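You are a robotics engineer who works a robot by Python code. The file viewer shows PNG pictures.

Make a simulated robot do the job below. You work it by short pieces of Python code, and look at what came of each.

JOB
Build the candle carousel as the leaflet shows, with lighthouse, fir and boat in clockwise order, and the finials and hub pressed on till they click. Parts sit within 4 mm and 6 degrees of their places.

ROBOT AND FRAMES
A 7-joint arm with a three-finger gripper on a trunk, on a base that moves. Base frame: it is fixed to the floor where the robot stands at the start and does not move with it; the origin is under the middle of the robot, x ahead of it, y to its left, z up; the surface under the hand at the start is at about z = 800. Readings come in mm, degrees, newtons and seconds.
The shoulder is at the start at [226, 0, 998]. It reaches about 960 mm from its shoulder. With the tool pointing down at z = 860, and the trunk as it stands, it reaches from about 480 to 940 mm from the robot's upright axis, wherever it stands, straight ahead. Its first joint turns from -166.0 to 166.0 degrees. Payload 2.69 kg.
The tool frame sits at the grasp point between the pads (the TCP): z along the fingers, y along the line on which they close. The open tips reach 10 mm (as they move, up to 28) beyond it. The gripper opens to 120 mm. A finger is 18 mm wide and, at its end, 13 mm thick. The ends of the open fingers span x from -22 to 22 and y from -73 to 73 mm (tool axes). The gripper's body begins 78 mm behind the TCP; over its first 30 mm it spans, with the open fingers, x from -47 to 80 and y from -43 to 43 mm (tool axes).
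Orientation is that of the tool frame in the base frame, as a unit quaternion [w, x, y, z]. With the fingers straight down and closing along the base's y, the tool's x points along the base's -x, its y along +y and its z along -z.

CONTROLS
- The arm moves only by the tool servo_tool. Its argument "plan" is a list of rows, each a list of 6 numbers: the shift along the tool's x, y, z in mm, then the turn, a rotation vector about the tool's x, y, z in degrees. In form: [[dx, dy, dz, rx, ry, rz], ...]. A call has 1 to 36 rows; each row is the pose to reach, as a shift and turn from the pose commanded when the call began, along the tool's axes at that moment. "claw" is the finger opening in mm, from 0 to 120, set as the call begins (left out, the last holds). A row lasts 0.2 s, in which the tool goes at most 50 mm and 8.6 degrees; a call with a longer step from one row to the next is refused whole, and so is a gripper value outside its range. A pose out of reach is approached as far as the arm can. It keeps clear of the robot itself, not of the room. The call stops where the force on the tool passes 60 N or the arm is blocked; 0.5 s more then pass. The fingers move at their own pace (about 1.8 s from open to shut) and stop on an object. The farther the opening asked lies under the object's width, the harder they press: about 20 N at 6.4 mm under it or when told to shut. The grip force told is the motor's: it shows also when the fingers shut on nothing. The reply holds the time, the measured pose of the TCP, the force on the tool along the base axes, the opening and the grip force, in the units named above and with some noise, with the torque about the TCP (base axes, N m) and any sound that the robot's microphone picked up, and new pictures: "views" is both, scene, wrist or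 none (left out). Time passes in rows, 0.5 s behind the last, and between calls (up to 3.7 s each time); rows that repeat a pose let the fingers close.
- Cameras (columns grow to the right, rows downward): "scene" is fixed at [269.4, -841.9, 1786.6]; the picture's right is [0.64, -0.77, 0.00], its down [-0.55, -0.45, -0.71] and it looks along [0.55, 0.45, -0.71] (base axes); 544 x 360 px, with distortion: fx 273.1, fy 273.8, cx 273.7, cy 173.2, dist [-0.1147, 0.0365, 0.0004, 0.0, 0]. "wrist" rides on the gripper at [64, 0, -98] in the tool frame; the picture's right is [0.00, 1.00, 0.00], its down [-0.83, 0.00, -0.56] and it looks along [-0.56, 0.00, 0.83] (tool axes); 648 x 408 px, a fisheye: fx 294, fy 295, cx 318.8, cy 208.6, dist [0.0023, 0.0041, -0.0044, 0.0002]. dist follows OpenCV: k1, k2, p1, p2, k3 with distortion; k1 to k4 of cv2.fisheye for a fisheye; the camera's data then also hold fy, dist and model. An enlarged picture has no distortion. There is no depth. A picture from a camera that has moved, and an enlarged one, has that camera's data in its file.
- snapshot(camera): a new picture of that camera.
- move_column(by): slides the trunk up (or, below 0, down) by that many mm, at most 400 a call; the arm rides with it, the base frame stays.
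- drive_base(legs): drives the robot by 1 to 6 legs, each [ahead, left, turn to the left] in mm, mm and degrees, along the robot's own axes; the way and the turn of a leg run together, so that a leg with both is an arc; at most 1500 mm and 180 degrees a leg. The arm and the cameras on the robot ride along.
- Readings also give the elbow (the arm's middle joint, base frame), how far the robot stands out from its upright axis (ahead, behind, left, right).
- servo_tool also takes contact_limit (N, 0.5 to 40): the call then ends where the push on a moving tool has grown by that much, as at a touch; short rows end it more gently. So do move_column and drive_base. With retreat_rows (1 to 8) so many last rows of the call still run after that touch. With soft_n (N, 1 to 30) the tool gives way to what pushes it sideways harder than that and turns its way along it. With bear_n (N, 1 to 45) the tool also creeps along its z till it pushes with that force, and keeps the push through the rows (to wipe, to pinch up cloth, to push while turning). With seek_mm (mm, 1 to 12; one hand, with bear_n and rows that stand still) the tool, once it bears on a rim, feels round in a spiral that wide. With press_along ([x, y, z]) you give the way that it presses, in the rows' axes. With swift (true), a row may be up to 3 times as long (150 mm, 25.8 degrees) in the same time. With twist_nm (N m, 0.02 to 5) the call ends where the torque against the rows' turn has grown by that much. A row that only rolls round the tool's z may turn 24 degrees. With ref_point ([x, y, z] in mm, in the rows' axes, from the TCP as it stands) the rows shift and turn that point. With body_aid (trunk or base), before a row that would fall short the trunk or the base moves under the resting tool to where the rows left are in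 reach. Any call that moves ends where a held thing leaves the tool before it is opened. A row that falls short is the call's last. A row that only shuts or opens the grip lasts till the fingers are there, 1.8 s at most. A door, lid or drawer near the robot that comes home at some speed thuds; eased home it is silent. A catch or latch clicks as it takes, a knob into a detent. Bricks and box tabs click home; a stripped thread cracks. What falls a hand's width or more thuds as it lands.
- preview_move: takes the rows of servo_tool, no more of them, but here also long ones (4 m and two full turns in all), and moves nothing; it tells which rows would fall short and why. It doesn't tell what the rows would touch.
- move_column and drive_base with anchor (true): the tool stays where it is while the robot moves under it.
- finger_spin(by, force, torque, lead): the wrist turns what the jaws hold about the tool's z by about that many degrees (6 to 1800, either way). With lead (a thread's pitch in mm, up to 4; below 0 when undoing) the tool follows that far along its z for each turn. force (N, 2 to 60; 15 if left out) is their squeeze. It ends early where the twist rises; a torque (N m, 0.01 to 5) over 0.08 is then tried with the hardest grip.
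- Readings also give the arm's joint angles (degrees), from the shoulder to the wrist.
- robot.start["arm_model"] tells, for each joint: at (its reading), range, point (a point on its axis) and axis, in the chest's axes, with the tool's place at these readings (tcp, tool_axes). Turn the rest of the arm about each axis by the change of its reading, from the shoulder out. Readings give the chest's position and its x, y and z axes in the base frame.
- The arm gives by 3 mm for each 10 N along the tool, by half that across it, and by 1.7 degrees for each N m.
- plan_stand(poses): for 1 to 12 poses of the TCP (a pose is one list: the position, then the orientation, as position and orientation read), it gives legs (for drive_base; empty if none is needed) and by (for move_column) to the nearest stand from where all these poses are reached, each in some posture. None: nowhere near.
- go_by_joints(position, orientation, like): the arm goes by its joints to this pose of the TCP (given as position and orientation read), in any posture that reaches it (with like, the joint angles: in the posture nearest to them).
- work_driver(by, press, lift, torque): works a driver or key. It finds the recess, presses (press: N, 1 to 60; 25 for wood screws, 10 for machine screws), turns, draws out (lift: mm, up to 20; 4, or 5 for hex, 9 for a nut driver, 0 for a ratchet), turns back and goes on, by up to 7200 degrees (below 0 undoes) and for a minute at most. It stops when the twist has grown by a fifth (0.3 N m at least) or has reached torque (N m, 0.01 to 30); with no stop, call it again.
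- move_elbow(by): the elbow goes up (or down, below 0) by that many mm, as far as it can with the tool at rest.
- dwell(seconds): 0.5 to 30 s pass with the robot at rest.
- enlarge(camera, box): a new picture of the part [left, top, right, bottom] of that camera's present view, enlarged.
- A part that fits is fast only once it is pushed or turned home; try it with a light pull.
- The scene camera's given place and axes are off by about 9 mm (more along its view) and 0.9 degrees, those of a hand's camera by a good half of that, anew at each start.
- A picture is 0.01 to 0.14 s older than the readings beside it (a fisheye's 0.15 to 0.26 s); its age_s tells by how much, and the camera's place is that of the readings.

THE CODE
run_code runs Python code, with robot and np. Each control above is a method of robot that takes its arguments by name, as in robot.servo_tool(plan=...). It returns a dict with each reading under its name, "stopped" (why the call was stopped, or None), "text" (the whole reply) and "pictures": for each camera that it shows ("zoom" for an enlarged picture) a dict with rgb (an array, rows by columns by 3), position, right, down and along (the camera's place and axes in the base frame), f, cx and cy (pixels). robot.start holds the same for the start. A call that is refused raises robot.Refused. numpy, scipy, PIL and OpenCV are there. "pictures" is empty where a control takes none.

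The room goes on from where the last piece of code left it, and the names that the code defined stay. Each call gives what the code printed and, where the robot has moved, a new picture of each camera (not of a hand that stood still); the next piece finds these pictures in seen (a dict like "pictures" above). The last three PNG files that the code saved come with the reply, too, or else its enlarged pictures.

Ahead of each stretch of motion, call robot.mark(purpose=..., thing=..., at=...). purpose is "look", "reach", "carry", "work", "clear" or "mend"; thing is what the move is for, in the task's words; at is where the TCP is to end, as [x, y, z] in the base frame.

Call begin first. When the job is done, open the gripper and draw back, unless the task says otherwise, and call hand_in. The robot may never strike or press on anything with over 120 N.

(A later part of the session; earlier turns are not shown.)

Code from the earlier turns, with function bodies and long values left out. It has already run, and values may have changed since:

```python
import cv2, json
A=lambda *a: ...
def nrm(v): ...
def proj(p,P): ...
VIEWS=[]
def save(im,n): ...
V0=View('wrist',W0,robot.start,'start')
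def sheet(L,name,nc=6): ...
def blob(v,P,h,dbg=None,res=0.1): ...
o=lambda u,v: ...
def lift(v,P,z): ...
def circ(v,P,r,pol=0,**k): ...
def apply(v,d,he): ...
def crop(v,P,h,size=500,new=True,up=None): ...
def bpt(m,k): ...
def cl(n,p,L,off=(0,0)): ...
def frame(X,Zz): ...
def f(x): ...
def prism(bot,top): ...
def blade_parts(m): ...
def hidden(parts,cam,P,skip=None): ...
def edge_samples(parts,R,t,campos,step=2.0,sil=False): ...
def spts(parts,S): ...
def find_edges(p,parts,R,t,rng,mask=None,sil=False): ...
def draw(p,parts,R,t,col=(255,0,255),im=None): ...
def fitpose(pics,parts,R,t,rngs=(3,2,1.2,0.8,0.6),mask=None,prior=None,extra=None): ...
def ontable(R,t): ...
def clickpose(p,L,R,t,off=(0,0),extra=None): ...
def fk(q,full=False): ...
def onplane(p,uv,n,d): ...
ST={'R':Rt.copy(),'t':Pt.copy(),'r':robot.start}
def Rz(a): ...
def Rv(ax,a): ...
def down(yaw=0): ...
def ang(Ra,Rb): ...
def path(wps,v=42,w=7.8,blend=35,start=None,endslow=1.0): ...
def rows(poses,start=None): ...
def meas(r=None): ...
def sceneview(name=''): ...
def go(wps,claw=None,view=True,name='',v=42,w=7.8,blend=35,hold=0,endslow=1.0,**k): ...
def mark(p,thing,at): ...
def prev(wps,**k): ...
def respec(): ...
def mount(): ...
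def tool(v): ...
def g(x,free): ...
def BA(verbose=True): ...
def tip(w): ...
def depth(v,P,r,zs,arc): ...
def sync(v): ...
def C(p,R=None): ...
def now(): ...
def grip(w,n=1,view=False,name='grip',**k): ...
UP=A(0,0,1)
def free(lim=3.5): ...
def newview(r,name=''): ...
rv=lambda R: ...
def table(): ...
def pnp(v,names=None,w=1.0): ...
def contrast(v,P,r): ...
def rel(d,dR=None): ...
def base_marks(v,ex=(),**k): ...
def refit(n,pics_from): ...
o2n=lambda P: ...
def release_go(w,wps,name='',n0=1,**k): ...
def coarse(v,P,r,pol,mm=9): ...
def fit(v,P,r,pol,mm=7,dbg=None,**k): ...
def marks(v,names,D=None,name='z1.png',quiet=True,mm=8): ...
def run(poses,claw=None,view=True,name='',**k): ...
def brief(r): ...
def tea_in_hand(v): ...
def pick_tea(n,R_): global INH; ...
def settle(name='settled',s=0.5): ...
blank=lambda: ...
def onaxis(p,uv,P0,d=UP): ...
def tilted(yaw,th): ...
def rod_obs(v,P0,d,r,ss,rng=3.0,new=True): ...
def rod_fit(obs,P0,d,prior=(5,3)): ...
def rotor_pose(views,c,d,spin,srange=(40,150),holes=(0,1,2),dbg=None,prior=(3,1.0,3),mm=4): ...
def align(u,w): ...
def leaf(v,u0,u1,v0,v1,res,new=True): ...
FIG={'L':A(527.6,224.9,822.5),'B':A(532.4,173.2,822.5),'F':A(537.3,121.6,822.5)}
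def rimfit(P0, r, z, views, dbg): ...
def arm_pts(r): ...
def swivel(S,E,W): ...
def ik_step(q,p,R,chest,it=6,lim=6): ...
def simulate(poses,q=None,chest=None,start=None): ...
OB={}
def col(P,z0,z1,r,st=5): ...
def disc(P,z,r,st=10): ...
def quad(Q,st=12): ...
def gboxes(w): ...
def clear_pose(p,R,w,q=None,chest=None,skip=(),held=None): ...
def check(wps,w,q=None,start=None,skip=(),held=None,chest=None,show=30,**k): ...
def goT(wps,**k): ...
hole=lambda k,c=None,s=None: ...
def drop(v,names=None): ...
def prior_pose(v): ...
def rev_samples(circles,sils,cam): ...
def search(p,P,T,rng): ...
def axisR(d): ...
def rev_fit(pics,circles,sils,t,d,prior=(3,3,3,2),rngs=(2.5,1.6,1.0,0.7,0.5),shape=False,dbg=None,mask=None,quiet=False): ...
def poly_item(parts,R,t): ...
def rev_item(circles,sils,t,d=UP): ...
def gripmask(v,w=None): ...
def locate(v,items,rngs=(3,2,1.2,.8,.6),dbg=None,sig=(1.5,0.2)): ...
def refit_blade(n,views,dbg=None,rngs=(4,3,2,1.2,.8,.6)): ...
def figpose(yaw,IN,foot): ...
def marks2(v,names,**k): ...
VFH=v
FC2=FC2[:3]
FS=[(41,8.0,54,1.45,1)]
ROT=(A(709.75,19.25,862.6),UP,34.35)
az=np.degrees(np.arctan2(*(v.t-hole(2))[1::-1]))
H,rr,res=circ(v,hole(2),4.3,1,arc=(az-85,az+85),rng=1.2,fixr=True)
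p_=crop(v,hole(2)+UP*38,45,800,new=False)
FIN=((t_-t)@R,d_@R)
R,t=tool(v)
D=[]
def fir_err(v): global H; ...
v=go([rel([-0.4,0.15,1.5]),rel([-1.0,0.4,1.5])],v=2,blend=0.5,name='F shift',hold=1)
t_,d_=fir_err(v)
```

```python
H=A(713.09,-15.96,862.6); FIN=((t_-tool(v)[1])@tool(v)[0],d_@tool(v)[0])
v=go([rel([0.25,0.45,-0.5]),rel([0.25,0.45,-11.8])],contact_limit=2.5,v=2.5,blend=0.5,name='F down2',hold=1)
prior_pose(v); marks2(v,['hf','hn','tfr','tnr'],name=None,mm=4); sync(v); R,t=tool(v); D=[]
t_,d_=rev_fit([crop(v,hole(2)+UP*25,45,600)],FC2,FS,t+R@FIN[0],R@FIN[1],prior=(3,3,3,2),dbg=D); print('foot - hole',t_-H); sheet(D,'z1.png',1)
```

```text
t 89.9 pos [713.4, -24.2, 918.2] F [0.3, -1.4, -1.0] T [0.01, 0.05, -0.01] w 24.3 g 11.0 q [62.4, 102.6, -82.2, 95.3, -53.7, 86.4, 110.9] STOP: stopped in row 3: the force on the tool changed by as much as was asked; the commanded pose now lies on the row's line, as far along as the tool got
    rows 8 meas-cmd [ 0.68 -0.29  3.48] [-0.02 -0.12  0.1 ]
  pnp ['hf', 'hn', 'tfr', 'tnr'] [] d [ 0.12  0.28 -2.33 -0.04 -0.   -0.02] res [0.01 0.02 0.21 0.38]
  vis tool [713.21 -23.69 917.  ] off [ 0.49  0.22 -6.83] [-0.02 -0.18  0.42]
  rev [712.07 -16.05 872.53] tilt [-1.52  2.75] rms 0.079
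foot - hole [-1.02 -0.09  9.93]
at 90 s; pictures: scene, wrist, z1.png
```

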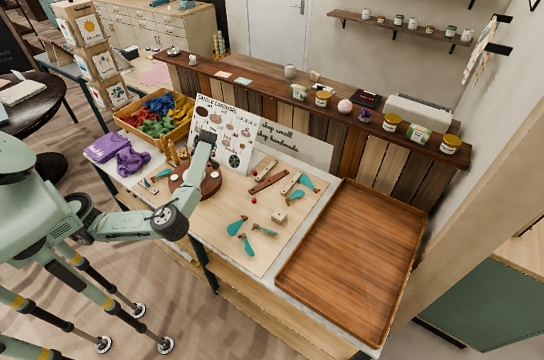

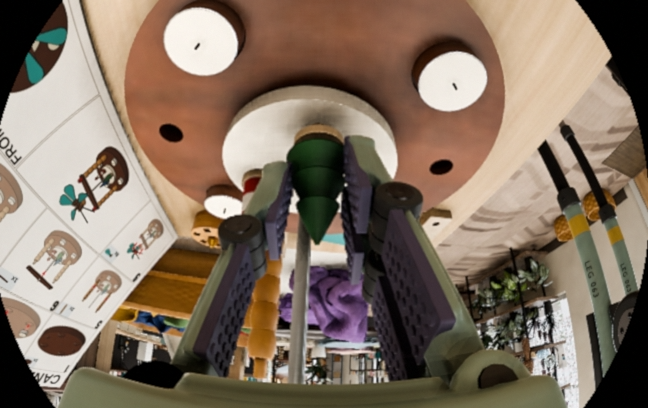

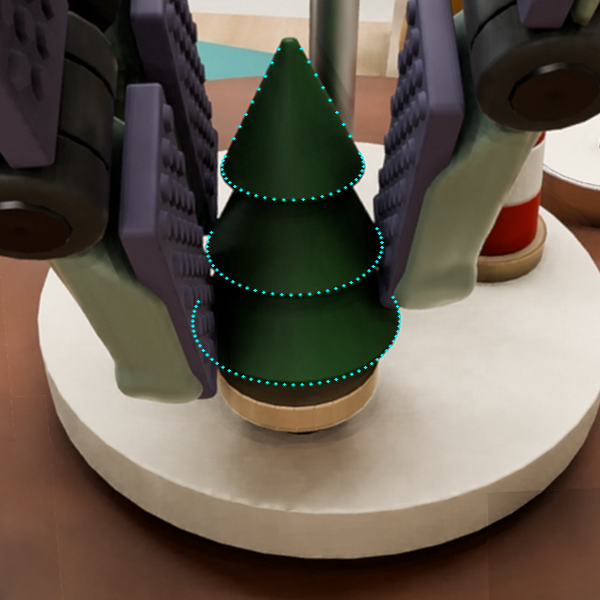

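```python
def overlay(p,items):
    im=p['rgb'].copy()
    for P,r,colr in items:
        a=np.linspace(0,2*np.pi,60); 
        for q in proj(p,P+r*np.c_[np.cos(a),np.sin(a),0*a]): cv2.circle(im,(int(round(q[0]*16)),int(round(q[1]*16))),14,colr,-1,cv2.LINE_AA,4)
    return im
us=[u for u in VIEWS if u.name in('F over','F down','F shift','F down2') and u.cam=='wrist'][-4:]
L=[]
for u in us:
    p=crop(u,A(712.5,-19,863),9,450); p['rgb']=np.clip((p['rgb']/255.)**0.6*255,0,255).astype(np.uint8); L.append(overlay(p,[(A(712.45,-15.75,862.6),4.3,(0,255,0))]))
    print(u.name,circ(u,ROT[0],54.87,0,arc=(az-85,az+85),rng=1.5,fixr=True)[0])
sheet(L,'z1.png',2)
vs=sceneview(); sheet([crop(vs,ROT[0]+UP*60,130,600)['rgb'],crop(v,ROT[0]+UP*10,75,600)['rgb']],'z2.png',2)
```

```text
F over [709.88  19.31 862.6 ]
F down [710.05  19.13 862.6 ]
F shift [710.05  19.01 862.6 ]
F down2 [709.88  19.14 862.6 ]
at 90 s; pictures: z1.png, z2.png
```

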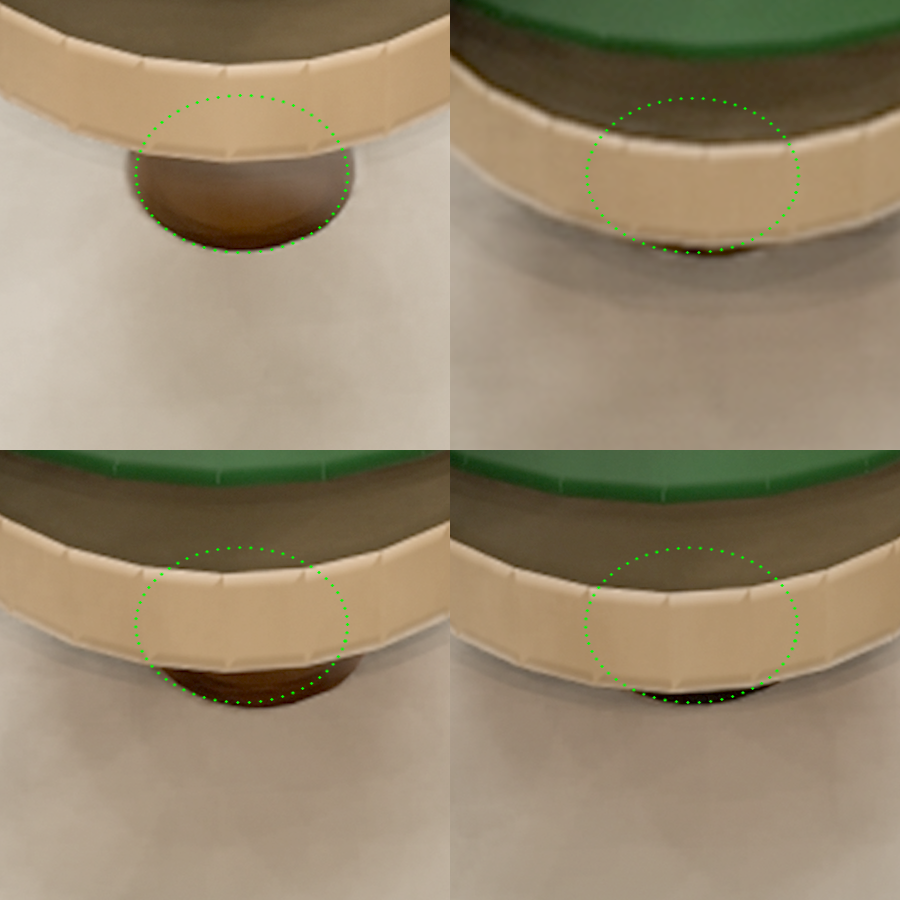

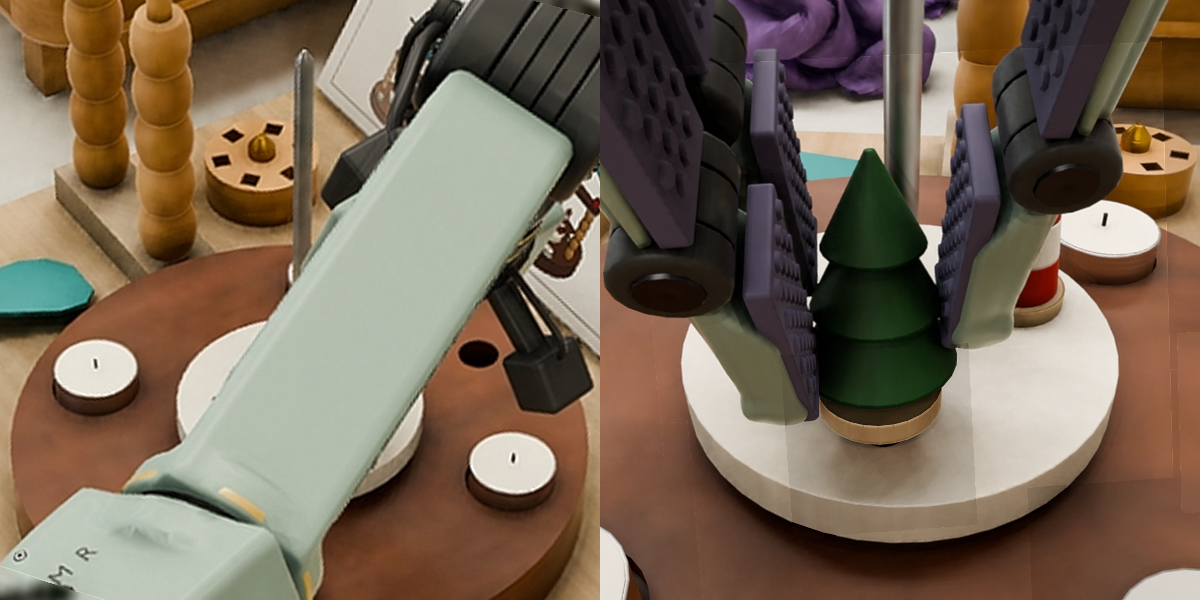

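```python
u=us[0]; print(circ(u,A(712.45,-15.6,862.6),4.55,1,arc=(az-95,az+95),rng=0.8,chan=(0,0,1)))
def about(P,dR,shift):
    """commanded pose after turning by dR about the world point P and shifting"""
    R,t=now(); return C(P+dR@(t-P)+shift,dR@R)
H=A(712.95,-15.5,862.6); pe=t_-d_*10; FIN=((t_-t)@R,d_@R)
tg=about(pe,align(d_,UP),A(*(H-pe)[:2],1.7))
v=go([rel([0,0.2,1.3]),tg],v=2,w=1.5,blend=0.6,name='F shift2',hold=2); free()
t_,d_=fir_err(v)
p=crop(v,A(712.5,-19,863),9,450); p['rgb']=np.clip((p['rgb']/255.)**0.6*255,0,255).astype(np.uint8); save(overlay(p,[(H,4.6,(0,255,0)),(t_-d_*10,4.0,(255,0,255))]),'z1.png')
```

```text
(array([712.36, -15.34, 862.6 ]), np.float64(4.669639049399471), 0.024775889822764404)
t 91.4 pos [715.3, -24.7, 921.6] F [-0.12, 0.02, 0.0] T [0.0, 0.02, 0.03] w 24.3 g 11.7 q [62.0, 101.3, -82.0, 92.9, -51.7, 87.7, 109.6] STOP: None
    rows 7 meas-cmd [ 0.53  0.79 -3.48] [0.1  0.15 0.12]
  pnp ['hf', 'hn', 'tfr', 'tnr'] [] d [-0.36  0.25 -0.89 -0.07  0.03  0.02] res [0.02 0.03 0.2  0.32]
  vis tool [715.83 -25.32 918.76] off [ 1.05  0.17 -6.33] [0.14 0.02 0.44]
  rev [713.34 -15.4  874.84] tilt [ 0.22 -0.28] rms 0.088
hole arc [712.86 -15.98 862.6 ] rim [710.09  19.05 862.6 ] lighthouse [737.24  37.06 862.6 ] peg end - hole [0.35 0.15 2.24]
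at 91 s; pictures: scene, wrist, z1.png
```

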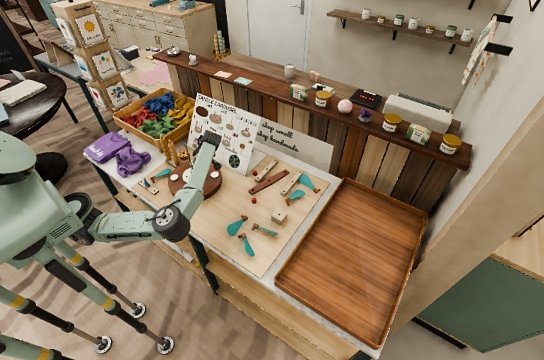

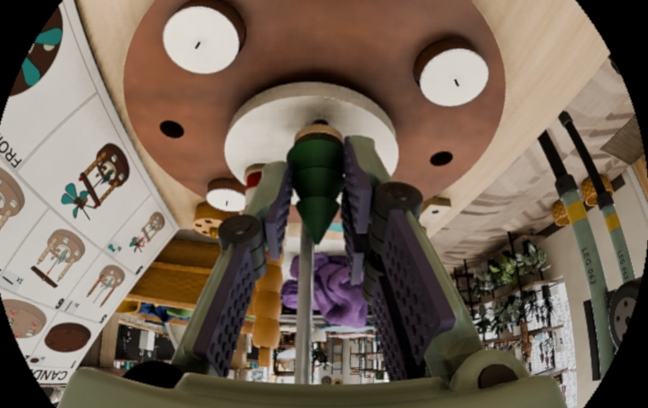

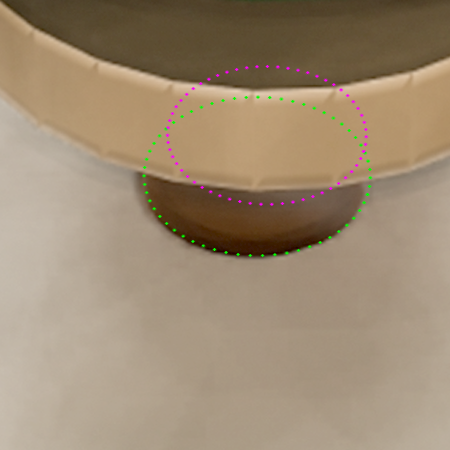

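```python
H=A(712.75,-15.5,862.6); R,t=tool(v); FIN=((t_-t)@R,d_@R)
v=go([rel([-0.5,0.0,-0.8]),rel([-0.5,0.0,-12.6])],contact_limit=2.5,v=2.5,blend=0.5,name='F down3',hold=1)
prior_pose(v); marks2(v,['hf','hn','tfr','tnr'],name=None,mm=4); sync(v); R,t=tool(v); D=[]
t_,d_=rev_fit([crop(v,hole(2)+UP*25,45,600)],FC2,FS,t+R@FIN[0],R@FIN[1],prior=(3,3,3,2),dbg=D); print('foot - hole',t_-H); sheet(D,'z1.png',1)
```

```text
t 92.6 pos [714.5, -24.5, 916.7] F [-0.6, 0.5, 0.3] T [-0.02, 0.01, -0.03] w 24.3 g 11.0 q [62.1, 101.1, -82.2, 93.0, -51.9, 87.5, 109.6] STOP: stopped in row 4: the force on the tool changed by as much as was asked; the commanded pose now lies on the row's line, as far along as the tool got
    rows 8 meas-cmd [0.23 0.99 4.22] [0.03 0.06 0.1 ]
  pnp ['hf', 'hn', 'tfr', 'tnr'] [] d [ 0.44  0.15 -2.21 -0.01  0.05  0.04] res [0.01 0.04 0.08 0.39]
  vis tool [715.59 -25.51 916.43] off [ 1.31 -0.03 -3.75] [0.14 0.01 0.41]
  rev [713.22 -15.93 872.54] tilt [-0.05  0.38] rms 0.082
foot - hole [ 0.47 -0.43  9.94]
at 93 s; pictures: scene, wrist, z1.png
```

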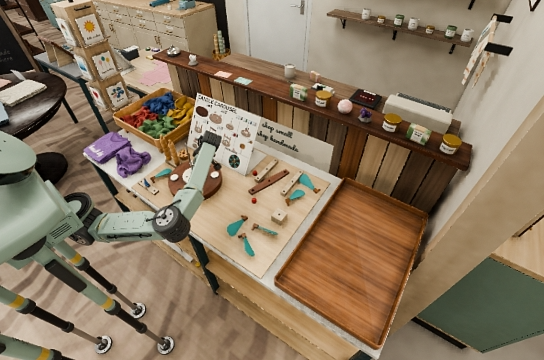

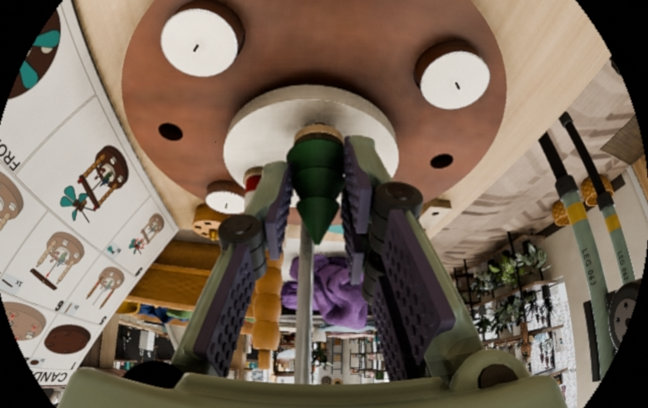

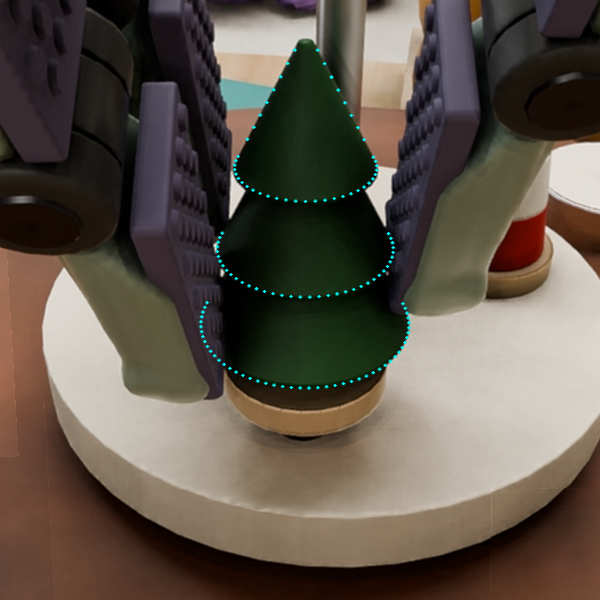

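```python
R,t=tool(v); FIN=((t_-t)@R,d_@R)
v=go([rel([-0.1,0.2,1.4]),rel([-0.4,1.2,1.4])],v=2,blend=0.5,name='F shift3',hold=2); free()
t_,d_=fir_err(v); H1=circ(v,H,4.65,1,arc=(az-60,az+60),rng=0.8,fixr=True,chan=(0,0,1)); print(H1)
p=crop(v,A(712.5,-19,863),9,450); p['rgb']=np.clip((p['rgb']/255.)**0.6*255,0,255).astype(np.uint8); save(overlay(p,[(H1[0],4.65,(0,255,0)),(t_-d_*10,4.0,(255,0,255))]),'z1.png')
```

```text
t 93.7 pos [714.3, -23.2, 918.7] F [0.2, -0.44, 0.08] T [0.0, 0.0, -0.05] w 24.3 g 10.8 q [62.1, 101.3, -82.1, 93.3, -51.7, 87.5, 109.8] STOP: None
    rows 5 meas-cmd [ 0.43  1.09 -2.88] [0.03 0.06 0.1 ]
  pnp ['hf', 'hn', 'tfr', 'tnr'] [] d [ 0.11  0.62 -0.68 -0.1   0.02  0.04] res [0.01 0.03 0.14 0.36]
  vis tool [714.68 -24.42 917.88] off [ 0.81 -0.14 -3.7 ] [0.15 0.01 0.4 ]
  rev [712.37 -14.88 873.89] tilt [-0.22  0.65] rms 0.081
hole arc [712.53 -15.33 862.6 ] rim [709.92  19.66 862.6 ] lighthouse [736.23  36.84 862.6 ] peg end - hole [-0.34  0.51  1.29]
(array([712.52, -14.96, 862.6 ]), 4.65, 0.012060560812676362)
at 94 s; pictures: scene, wrist, z1.png
```

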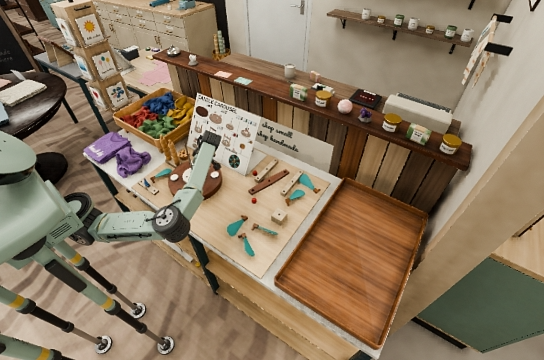

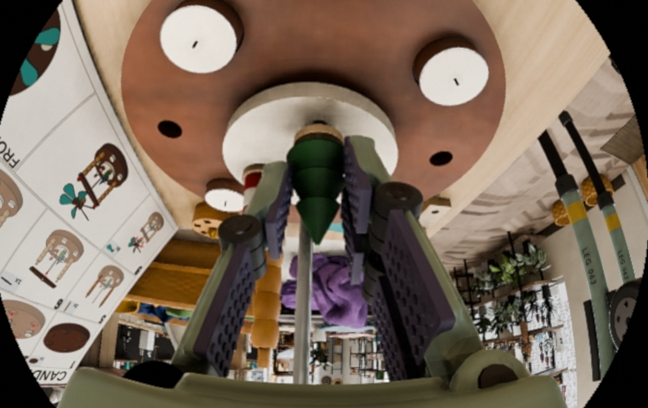

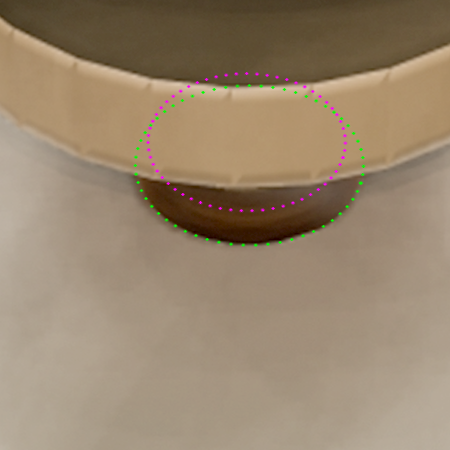

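```python
H=H1[0]; R,t=tool(v); FIN=((t_-t)@R,d_@R)
v=go([rel([0.0,0.4,-0.5]),rel([0.0,0.4,-11.6])],contact_limit=2.5,v=2.5,blend=0.5,name='F down4',hold=1)
prior_pose(v); marks2(v,['hf','hn','tfr','tnr'],name=None,mm=4); sync(v); R,t=tool(v); D=[]
t_,d_=rev_fit([crop(v,hole(2)+UP*25,45,600)],FC2,FS,t+R@FIN[0],R@FIN[1],prior=(3,3,3,2),dbg=D); print('foot - hole',t_-H); sheet(D,'z1.png',1)
```

```text
t 94.9 pos [714.3, -23.3, 918.3] F [-0.2, -0.4, 1.1] T [0.01, 0.02, 0.01] w 24.3 g 11.4 q [62.1, 101.2, -82.2, 93.3, -51.8, 87.4, 109.8] STOP: stopped in row 3: the force on the tool changed by as much as was asked; the commanded pose now lies on the row's line, as far along as the tool got
    rows 8 meas-cmd [0.43 0.59 8.32] [0.03 0.06 0.1 ]
  pnp ['hf', 'hn', 'tfr', 'tnr'] [] d [ 0.22 -0.66 -1.   -0.01  0.1  -0.01] res [0.01 0.04 0.12 0.39]
  vis tool [715.01 -24.12 916.72] off [ 1.13  0.02 -4.61] [0.13 0.   0.39]
  rev [713.24 -15.57 872.93] tilt [-1.49  2.83] rms 0.09
foot - hole [ 0.72 -0.61 10.33]
at 95 s; pictures: scene, wrist, z1.png
```

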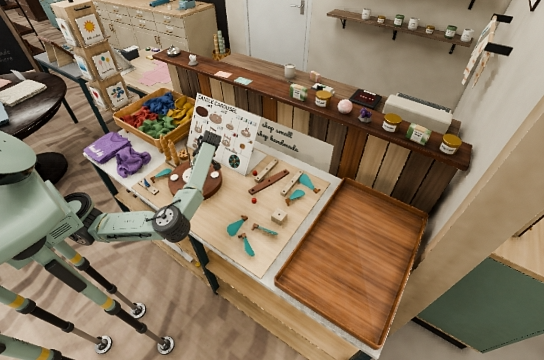

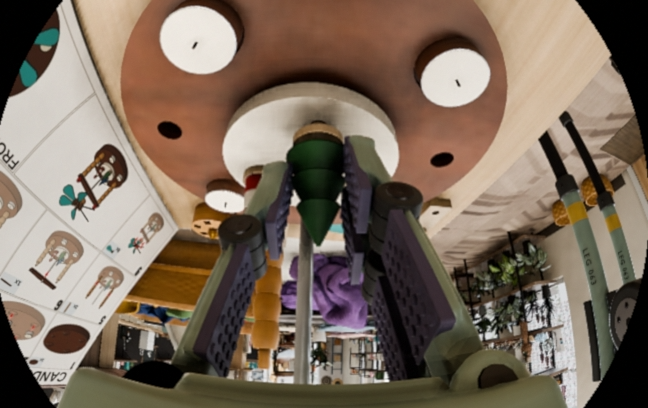

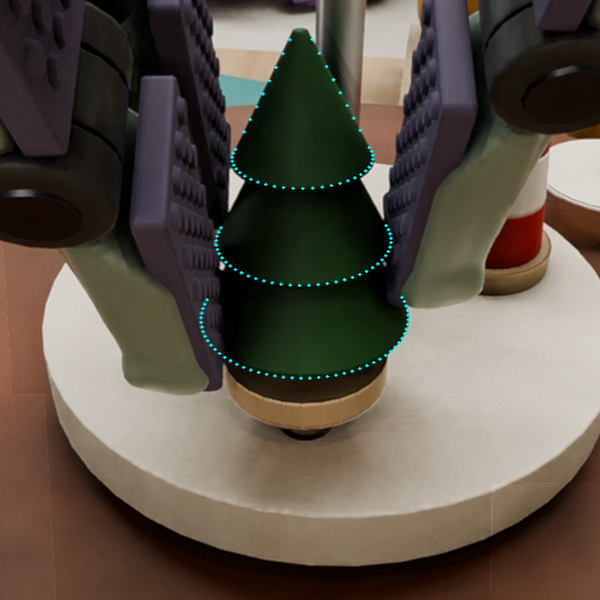

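```python
p=crop(v,A(712.8,-18,863.5),8,800); p['rgb']=np.clip((p['rgb']/255.)**0.5*255,0,255).astype(np.uint8)
H1=circ(v,H,4.65,1,arc=(az-60,az+60),rng=1.0,fixr=True,chan=(0,0,1)); print(H1, circ(v,ROT[0],54.87,0,arc=(az-85,az+85),rng=1.5,fixr=True)[0])
save(np.hstack([p['rgb'],overlay(p,[(H1[0],4.65,(0,255,0)),(t_-d_*10,4.0,(255,0,255))])]),'z1.png'); PEGP=p
print(ST['r']['text'])
a=leaf(VIEWS[36],315,410,175,270,0.1,new=False); print(VIEWS[36].name); vs=sceneview(); b=leaf(vs,330,410,235,275,0.08); save(b,'z2.png')
```

```text
(array([713.29, -15.59, 862.6 ]), 4.65, 0.01566650520953969) [710.03  19.01 862.6 ]
clock: 94.9
position: [714.3, -23.3, 918.3]
orientation: [-0.151, 0.764, -0.598, -0.19]
wrist_force: [-0.2, -0.4, 1.1]
torque: [0.01, 0.02, 0.01]
gripper_width: 24.3
grip_force: 11.4
joint angles: [62.1, 101.2, -82.2, 93.3, -51.8, 87.4, 109.8]
elbow: [421.0, -295.8, 1073.1]
joints allow a turn about the tool's z of: [80.0, -290.0]
trunk travel left (down, up): [-577.0, 36.0]
robot x, y, heading: [1.1, 2.5, -0.2]
stands out: [794.0, 306.0, 306.0, 364.0]
chest position: [126.5, -0.3, 999.8]
chest axes: [[1.0, 0.0, 0.0], [0.0, 1.0, 0.0], [0.0, 0.0, 1.0]]
stopped in row 3: the force on the tool changed by as much as was asked; the commanded pose now lies on the row's line, as far along as the tool got
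rotor free
at 95 s; pictures: z1.png, z2.png
```

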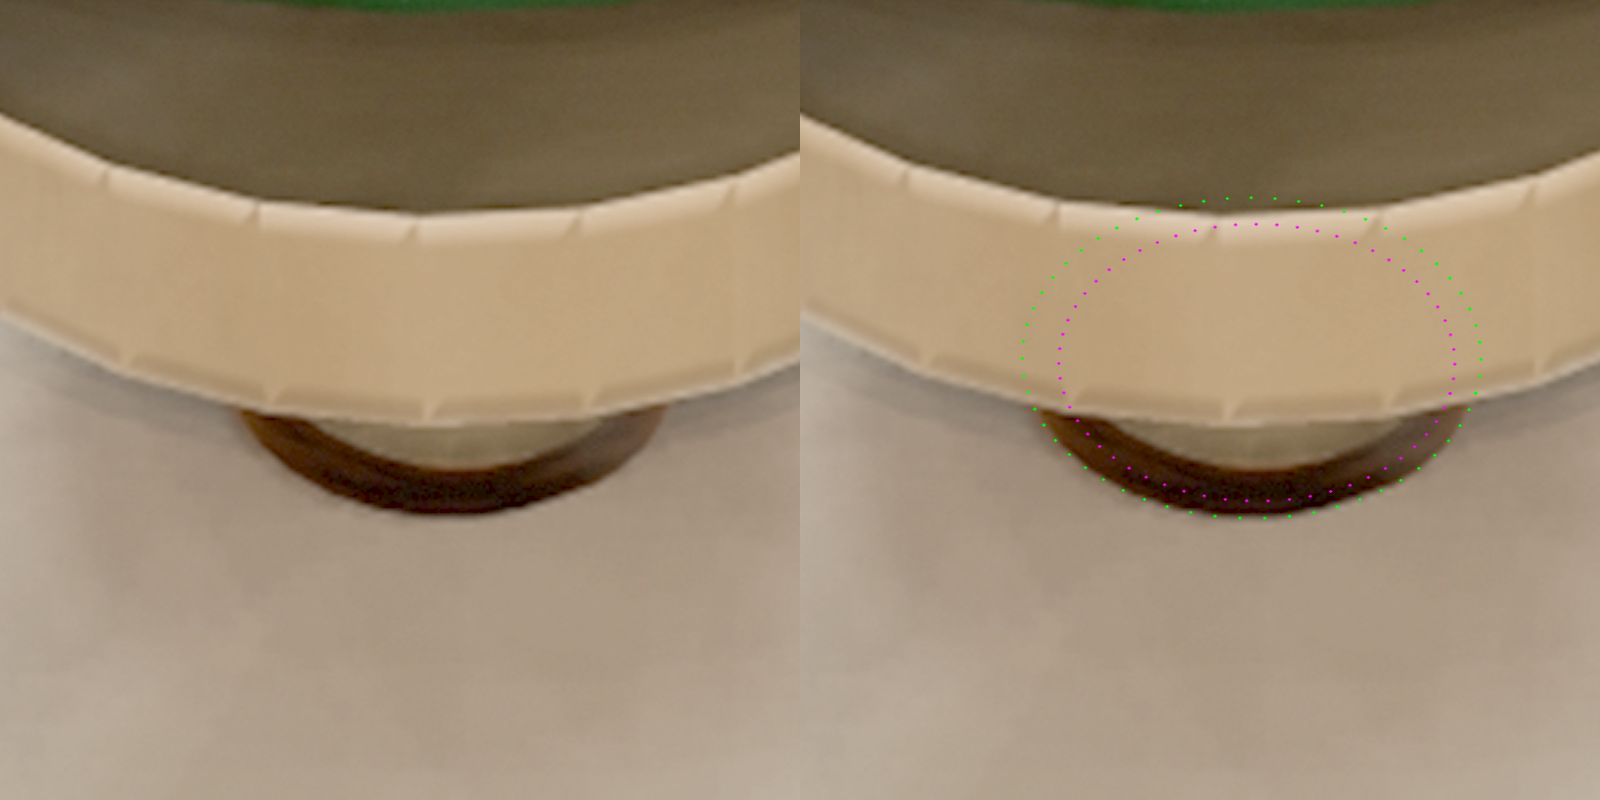

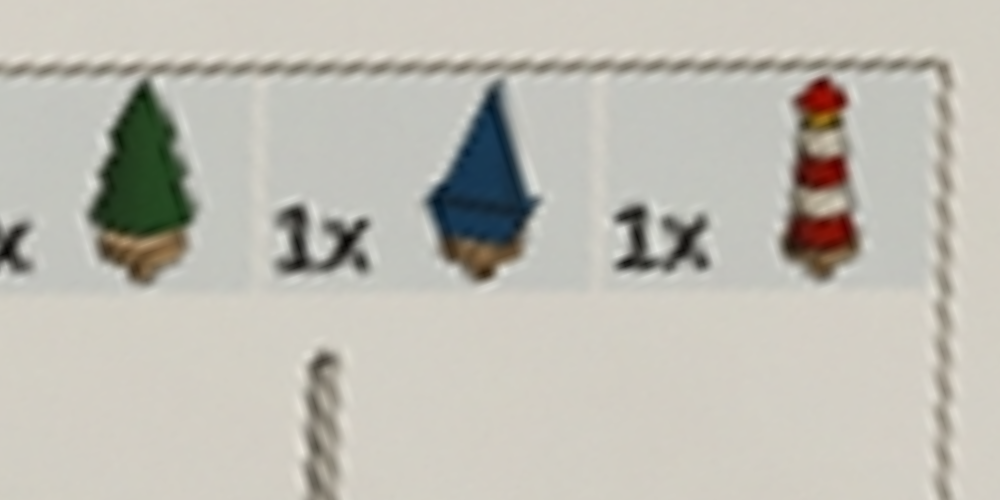

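```python
v=settle('F rest',2.0); prior_pose(v); marks2(v,['hf','hn','tfr','tnr'],name=None,mm=4); sync(v); R,t=tool(v)
t_,d_=rev_fit([crop(v,hole(2)+UP*30,45,800)],FC2+[[-0.58,12.57,-50,50,1]],FS,t_,d_,prior=(3,3,3,2))
def pegview(v,name='z1.png'):
    p=crop(v,A(712.8,-18,863.5),8,600); p['rgb']=np.clip((p['rgb']/255.)**0.5*255,0,255).astype(np.uint8)
    H1=circ(v,H,4.65,1,arc=(az-60,az+60),rng=1.0,fixr=True,chan=(0,0,1))[0]; print('hole',H1,'peg end (9.2)',t_-d_*9.2-H1)
    save(np.hstack([p['rgb'],overlay(p,[(H1,4.65,(0,255,0)),(t_-d_*9.2,3.95,(255,0,255))])]),name); return H1
H=pegview(v)
print(circ(v,t_-d_*9.2,3.9,-1,arc=(az-40,az+40),rng=0.5),t_-d_*9.2)
u=[u for u in VIEWS if u.name=='L over' and u.cam=='wrist'][-1]; us_=VIEWS[u.id+1]; p=crop(us_,A(740.4,38.8,869),12,600,new=False); p['rgb']=np.clip((p['rgb']/255.)**0.7*255,0,255).astype(np.uint8)
save(np.hstack([p['rgb'],overlay(p,[(A(740.44,38.76,868.8),3.95,(255,0,255))])]),'z2.png')
```

```text
t 96.9 pos [714.4, -23.4, 918.4] F [-0.1, 0.03, -0.18] T [-0.01, 0.0, 0.04] w 24.3 g 11.2 q [62.1, 101.2, -82.2, 93.3, -51.8, 87.4, 109.8] STOP: None
  pnp ['hf', 'hn', 'tfr', 'tnr'] [] d [ 0.24 -0.52 -0.95 -0.02  0.1  -0.  ] res [0.01 0.05 0.1  0.4 ]
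  vis tool [715.02 -24.07 916.78] off [ 1.15  0.07 -4.55] [0.14 0.   0.39]
  rev [713.31 -15.65 872.99] tilt [-1.61  3.12] rms 0.083
hole [713.31 -15.61 862.6 ] peg end (9.2) [ 0.26 -0.55  1.2 ]
(array([713.6 , -16.35, 863.8 ]), np.float64(3.524857075096909), 0.012611877381595953) [713.57 -16.15 863.8 ]
at 97 s; pictures: scene, wrist, z1.png, z2.png
```

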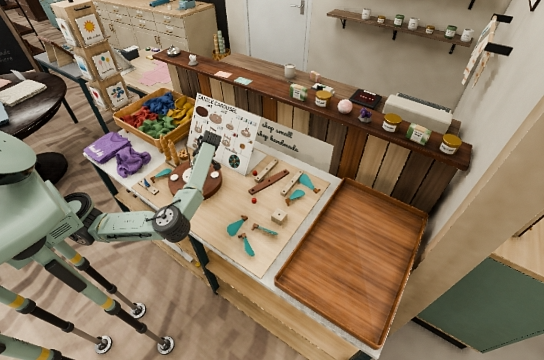

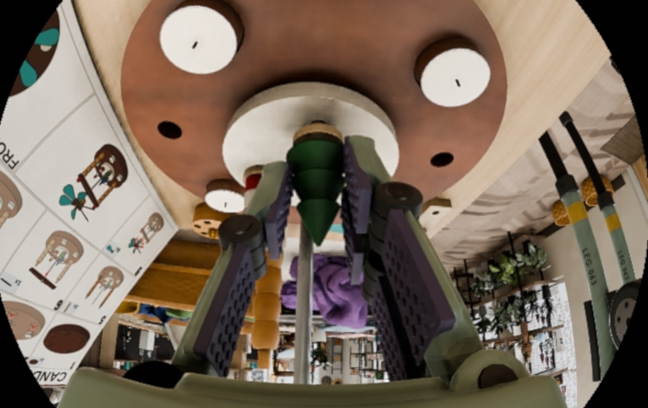

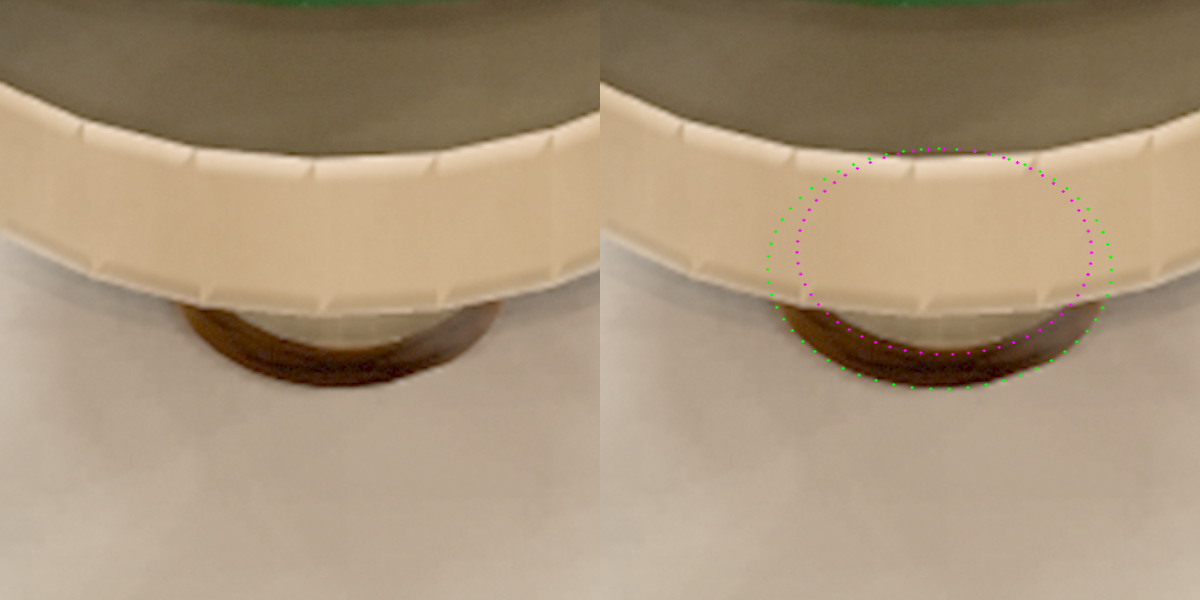

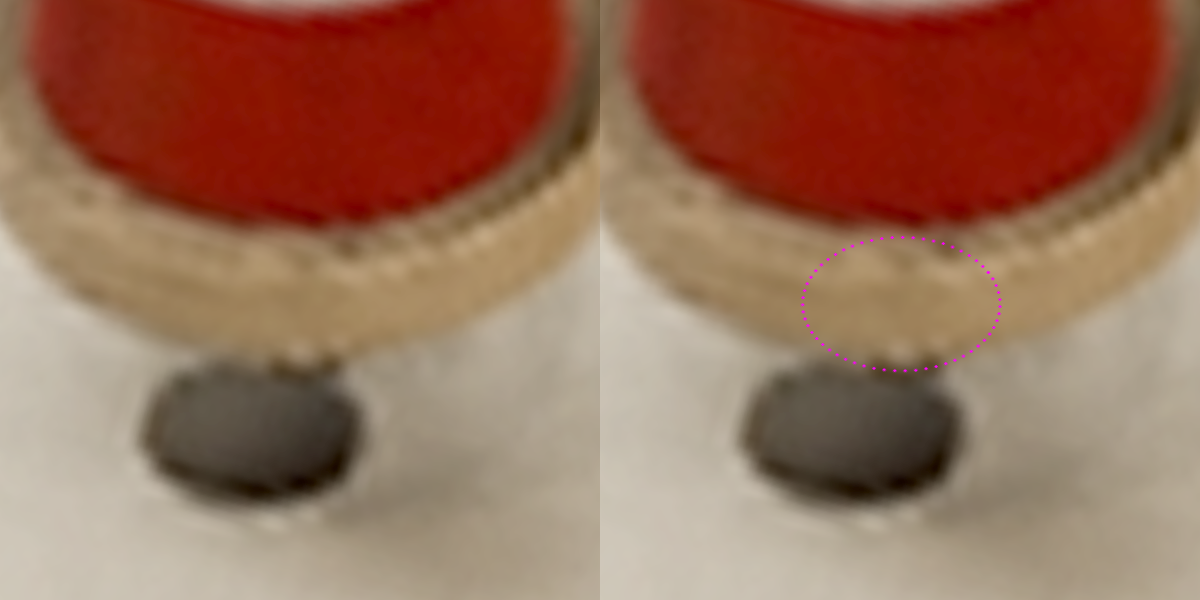

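```python
def fir_step(d,name):
    global v,t_,d_,H,FIN
    R,t=tool(v); FIN=((t_-t)@R,d_@R)
    v=go([rel(d)],v=1.0,name=name,hold=3); prior_pose(v); marks2(v,['hf','hn','tfr','tnr'],name=None,mm=4); sync(v); R,t=tool(v)
    t_,d_=rev_fit([crop(v,hole(2)+UP*30,45,800)],FC2+[[-0.58,12.57,-50,50,1]],FS,t+R@FIN[0],R@FIN[1],prior=(3,3,3,2)); H=pegview(v)
fir_step([0,0,-1.2],'F step')
```

```text
t 98.1 pos [714.3, -22.8, 917.3] F [0.01, 0.25, -0.37] T [-0.05, -0.02, 0.0] w 24.3 g 11.6 q [62.1, 101.1, -82.3, 93.3, -51.9, 87.3, 109.7] STOP: None
    rows 6 meas-cmd [ 0.43  1.34 -2.83] [0.03 0.06 0.1 ]
  pnp ['hf', 'hn', 'tfr', 'tnr'] [] d [ 0.06 -0.05 -1.07 -0.05  0.03 -0.02] res [0.01 0.03 0.17 0.35]
  vis tool [715.08 -24.03 915.73] off [ 1.2   0.11 -4.4 ] [0.11 0.02 0.42]
  rev [713.33 -15.64 871.89] tilt [-1.63  3.23] rms 0.08
hole [713.34 -15.6  862.6 ] peg end (9.2) [ 0.25 -0.55  0.11]
at 98 s; pictures: scene, wrist, z1.png
```

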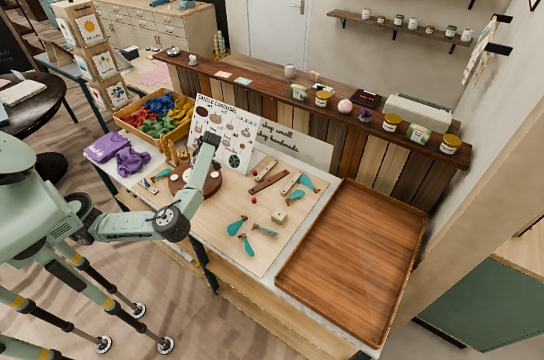

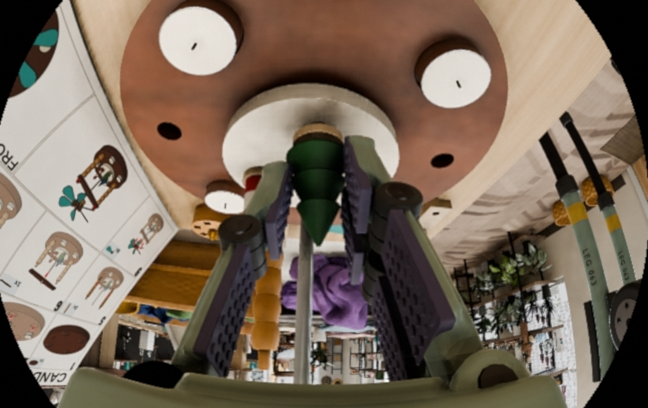

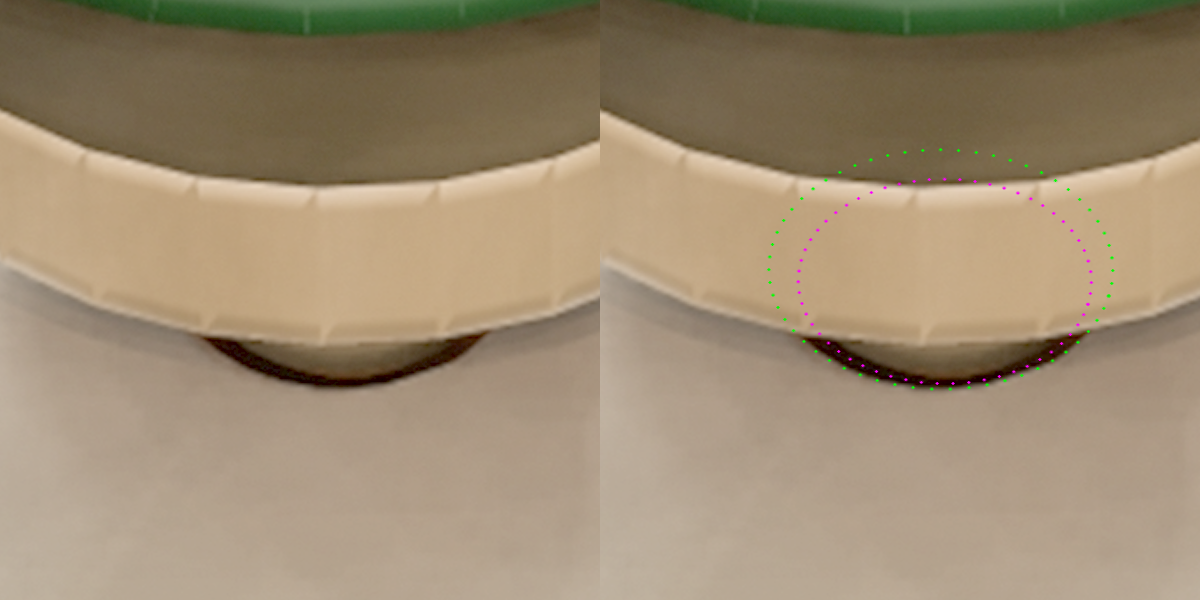

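```python
fir_step([-0.05,0.15,-1.5],'F step2')
```

```text
t 99.6 pos [713.4, -22.3, 916.8] F [0.26, -0.47, 0.0] T [-0.02, 0.0, 0.01] w 24.3 g 10.9 q [62.2, 101.1, -82.3, 93.5, -51.9, 87.2, 109.8] STOP: None
    rows 7 meas-cmd [-0.42  1.69 -1.83] [0.03 0.06 0.1 ]
  pnp ['hf', 'hn', 'tfr', 'tnr'] [] d [ 0.03 -0.8  -1.43 -0.04  0.07  0.07] res [0.01 0.04 0.18 0.39]
  vis tool [714.42 -23.57 914.81] off [ 0.59  0.42 -3.82] [ 0.02 -0.01  0.39]
  rev [712.77 -15.39 870.96] tilt [-1.85  3.61] rms 0.08
hole [712.72 -15.23 862.6 ] peg end (9.2) [ 0.35 -0.74 -0.82]
at 100 s; pictures: scene, wrist, z1.png
```

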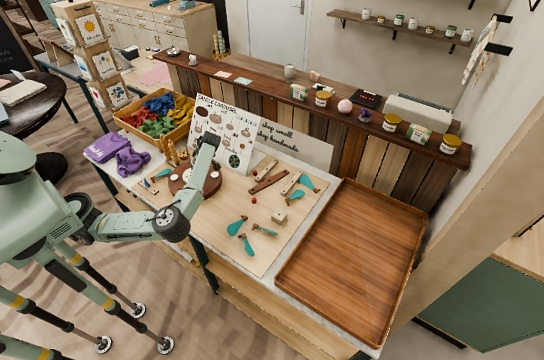

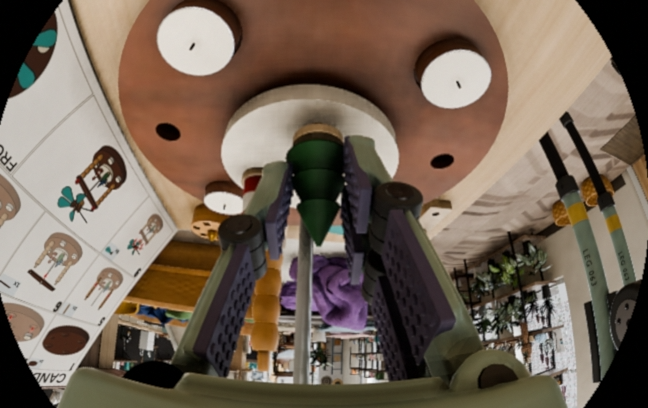

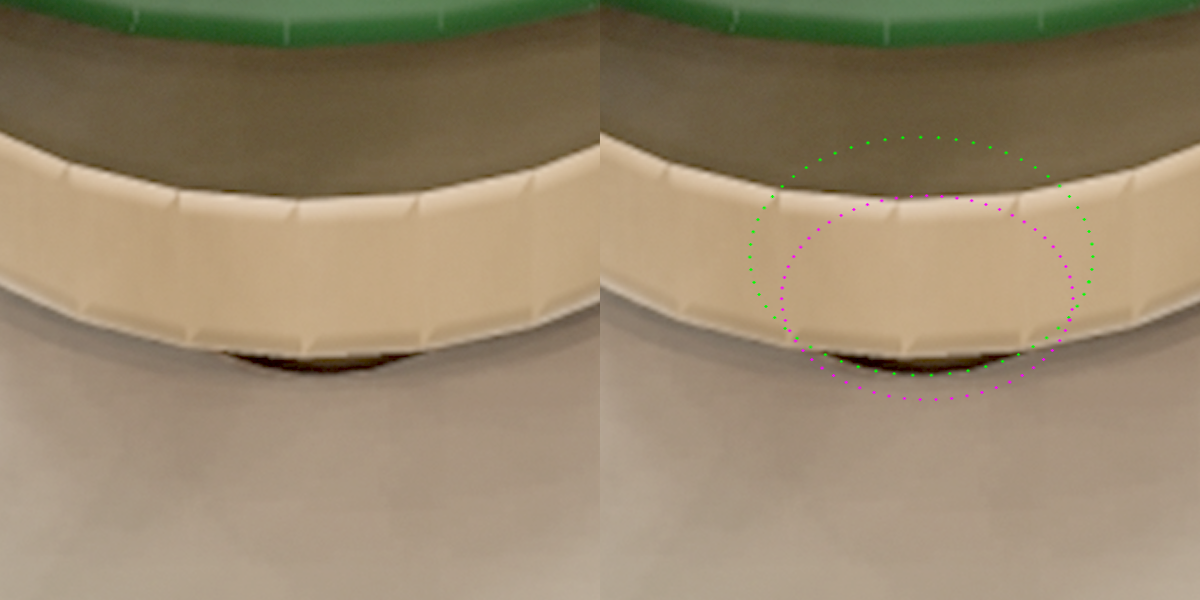

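```python
R,t=tool(v); FIN=((t_-t)@R,d_@R); pe=t_-d_*8
v=go([about(pe,align(d_,nrm(UP+0.25*(d_-UP))),A(0.1,-0.4,-2.5)),about(pe,align(d_,UP),A(0.1,-0.4,-8.4))],contact_limit=3,v=1.5,w=1.0,blend=1,name='F down5',hold=1)
prior_pose(v); marks2(v,['hf','hn','tfr','tnr'],name=None,mm=4); sync(v); R,t=tool(v); D=[]
t_,d_=rev_fit([crop(v,hole(2)+UP*25,45,600)],FC2,FS,t+R@FIN[0],R@FIN[1],prior=(3,3,3,2),dbg=D); print('foot - hole',t_-H); sheet(D,'z1.png',1)
```

```text
t 101.8 pos [715.8, -26.7, 907.9] F [-0.4, -0.4, 2.2] T [-0.02, 0.08, 0.03] w 24.3 g 10.5 q [62.2, 98.6, -82.7, 91.5, -50.3, 87.8, 107.9] STOP: None
    rows 10 meas-cmd [ 0.21  0.94 -1.67] [ 0.03 -0.09  0.18]
  pnp ['hf', 'hn', 'tfr', 'tnr'] [] d [ 0.36  0.03 -0.64 -0.09 -0.02  0.12] res [0.02 0.04 0.16 0.34]
  vis tool [716.42 -27.15 906.7 ] off [ 0.84  0.49 -2.87] [ 0.22 -0.14  0.42]
  rev [713.48 -16.03 863.45] tilt [-0.19  0.07] rms 0.082
foot - hole [ 0.75 -0.8   0.85]
at 102 s; pictures: scene, wrist, z1.png
```

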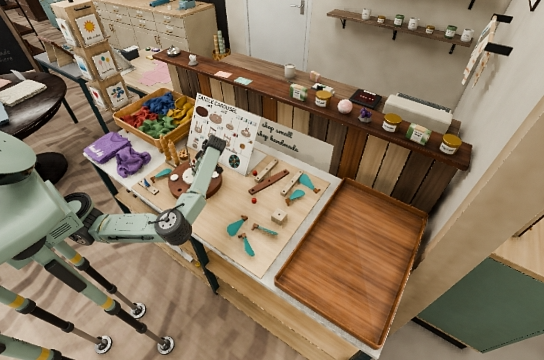

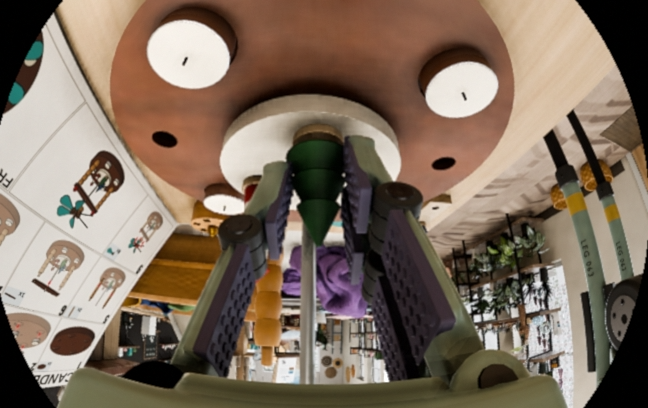

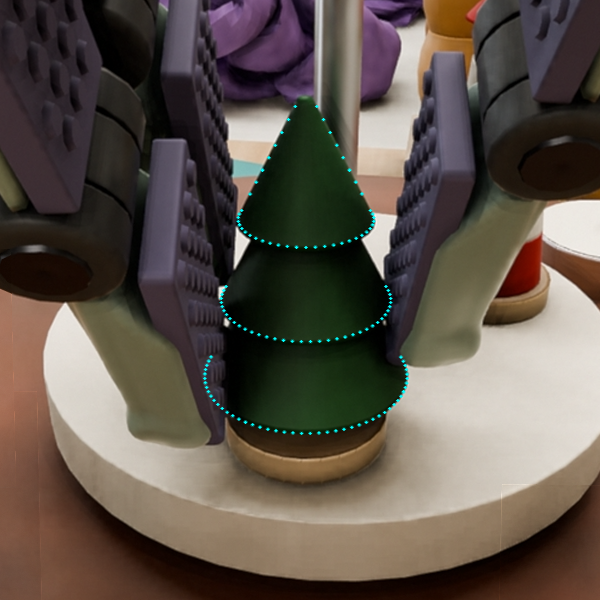

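```python
OB['F']=np.r_[col(t_,872,885,15),col(t_,890,912,8)]; R,t=now()
# boat: direction of its hull from the stored views
pa=crop(VFH,FIG['B']+UP*22,36,600,new=False); pb=crop(V0,FIG['B']+UP*22,36,600,new=False); pc_=crop(VIEWS[4],FIG['B']+UP*22,36,600,new=False)
sheet([pa['rgb'],pb['rgb'],pc_['rgb']],'z1.png',3); BCR=(pa,pb,pc_)
RB=tilted(-86,25); GB=FIG['B']+UP*32-RB@A(0,0,24); hB=GB-RB[:,2]*14+UP*26
W1=[(t-R[:,2]*34+UP*22+A(1,-6,0),R),(A(640,-70,985),tilted(-250,18)),(A(545,30,975),tilted(-200,14)),(A(535,150,965),tilted(-115,18)),(hB+UP*25,RB),(hB,RB)]
q1,s1=check(W1,36,blend=[20,45,45,30,15],show=45)
q2,s2=check([(GB,RB)],24,q1,s1,skip=('B',))
BIN=(A(0,0,24)+RB.T@(-UP*32),UP@RB); PB,RP=figpose(4,BIN,hole(1)+UP*16)
heldB=np.array([[*(BIN[0]+BIN[1]*z),14] for z in (4,15,30)])
W2=[(GB+UP*66,RB),(A(600,90,950),tilted(-30,25)),(PB+A(-14,0,20),RP),(PB,RP)]
q3,s3=check(W2,6,q2,s2,skip=('B',),held=heldB,blend=[30,50,15],show=45)
q4,s4=check([(PB-UP*16,RP)],20,q3,s3,skip=('B',),show=45)
```

```text
rows 27 err 0.2 q [ 18. 109. -81. 117. -66. 113.   7.] margin [92. 13. 65. 29. 98.  0. 64.] maxstep 9.0 elbow [ 559.  -72. 1124.]
    {'finger': (4, 'F', 0), 'knuckle': (23, 'F', 0), 'link': (36, 'F', 0), 'camera': (37, 'spindle', 10), 'box': (44, 'spindle', 0)}
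 rows 3 err 0.2 q [ 19. 107. -85. 120. -70. 111.   8.] margin [145.  15.  62.  27.  94.   2. 164.] maxstep 2.0 elbow [ 564.  -77. 1105.]
    {}
 rows 16 err 0.2 q [  57.   89.  -64.  129.  -97.  101. -116.] margin [107.  12.  63.  15.  67.   0.  56.] maxstep 12.0 elbow [ 447. -286. 1011.]
    {'held': (7, 'plate', 15), 'finger': (17, 'spindle', 15), 'box': (20, 'spindle', 15), 'body': (27, 'spindle', 15), 'knuckle': (29, 'spindle', 15), 'link': (35, 'spindle', 15)}
 rows 2 err 0.1 q [  58.   88.  -66.  130.  -99.  100. -116.] margin [106.  35.  81.  17.  65.  15.  56.] maxstep 1.0 elbow [ 445. -288. 1002.]
    {'finger': (16, 'spindle', 0), 'box': (20, 'spindle', 1), 'body': (27, 'spindle', 1), 'knuckle': (31, 'spindle', 0), 'link': (39, 'spindle', 1)}
at 102 s; pictures: z1.png
```

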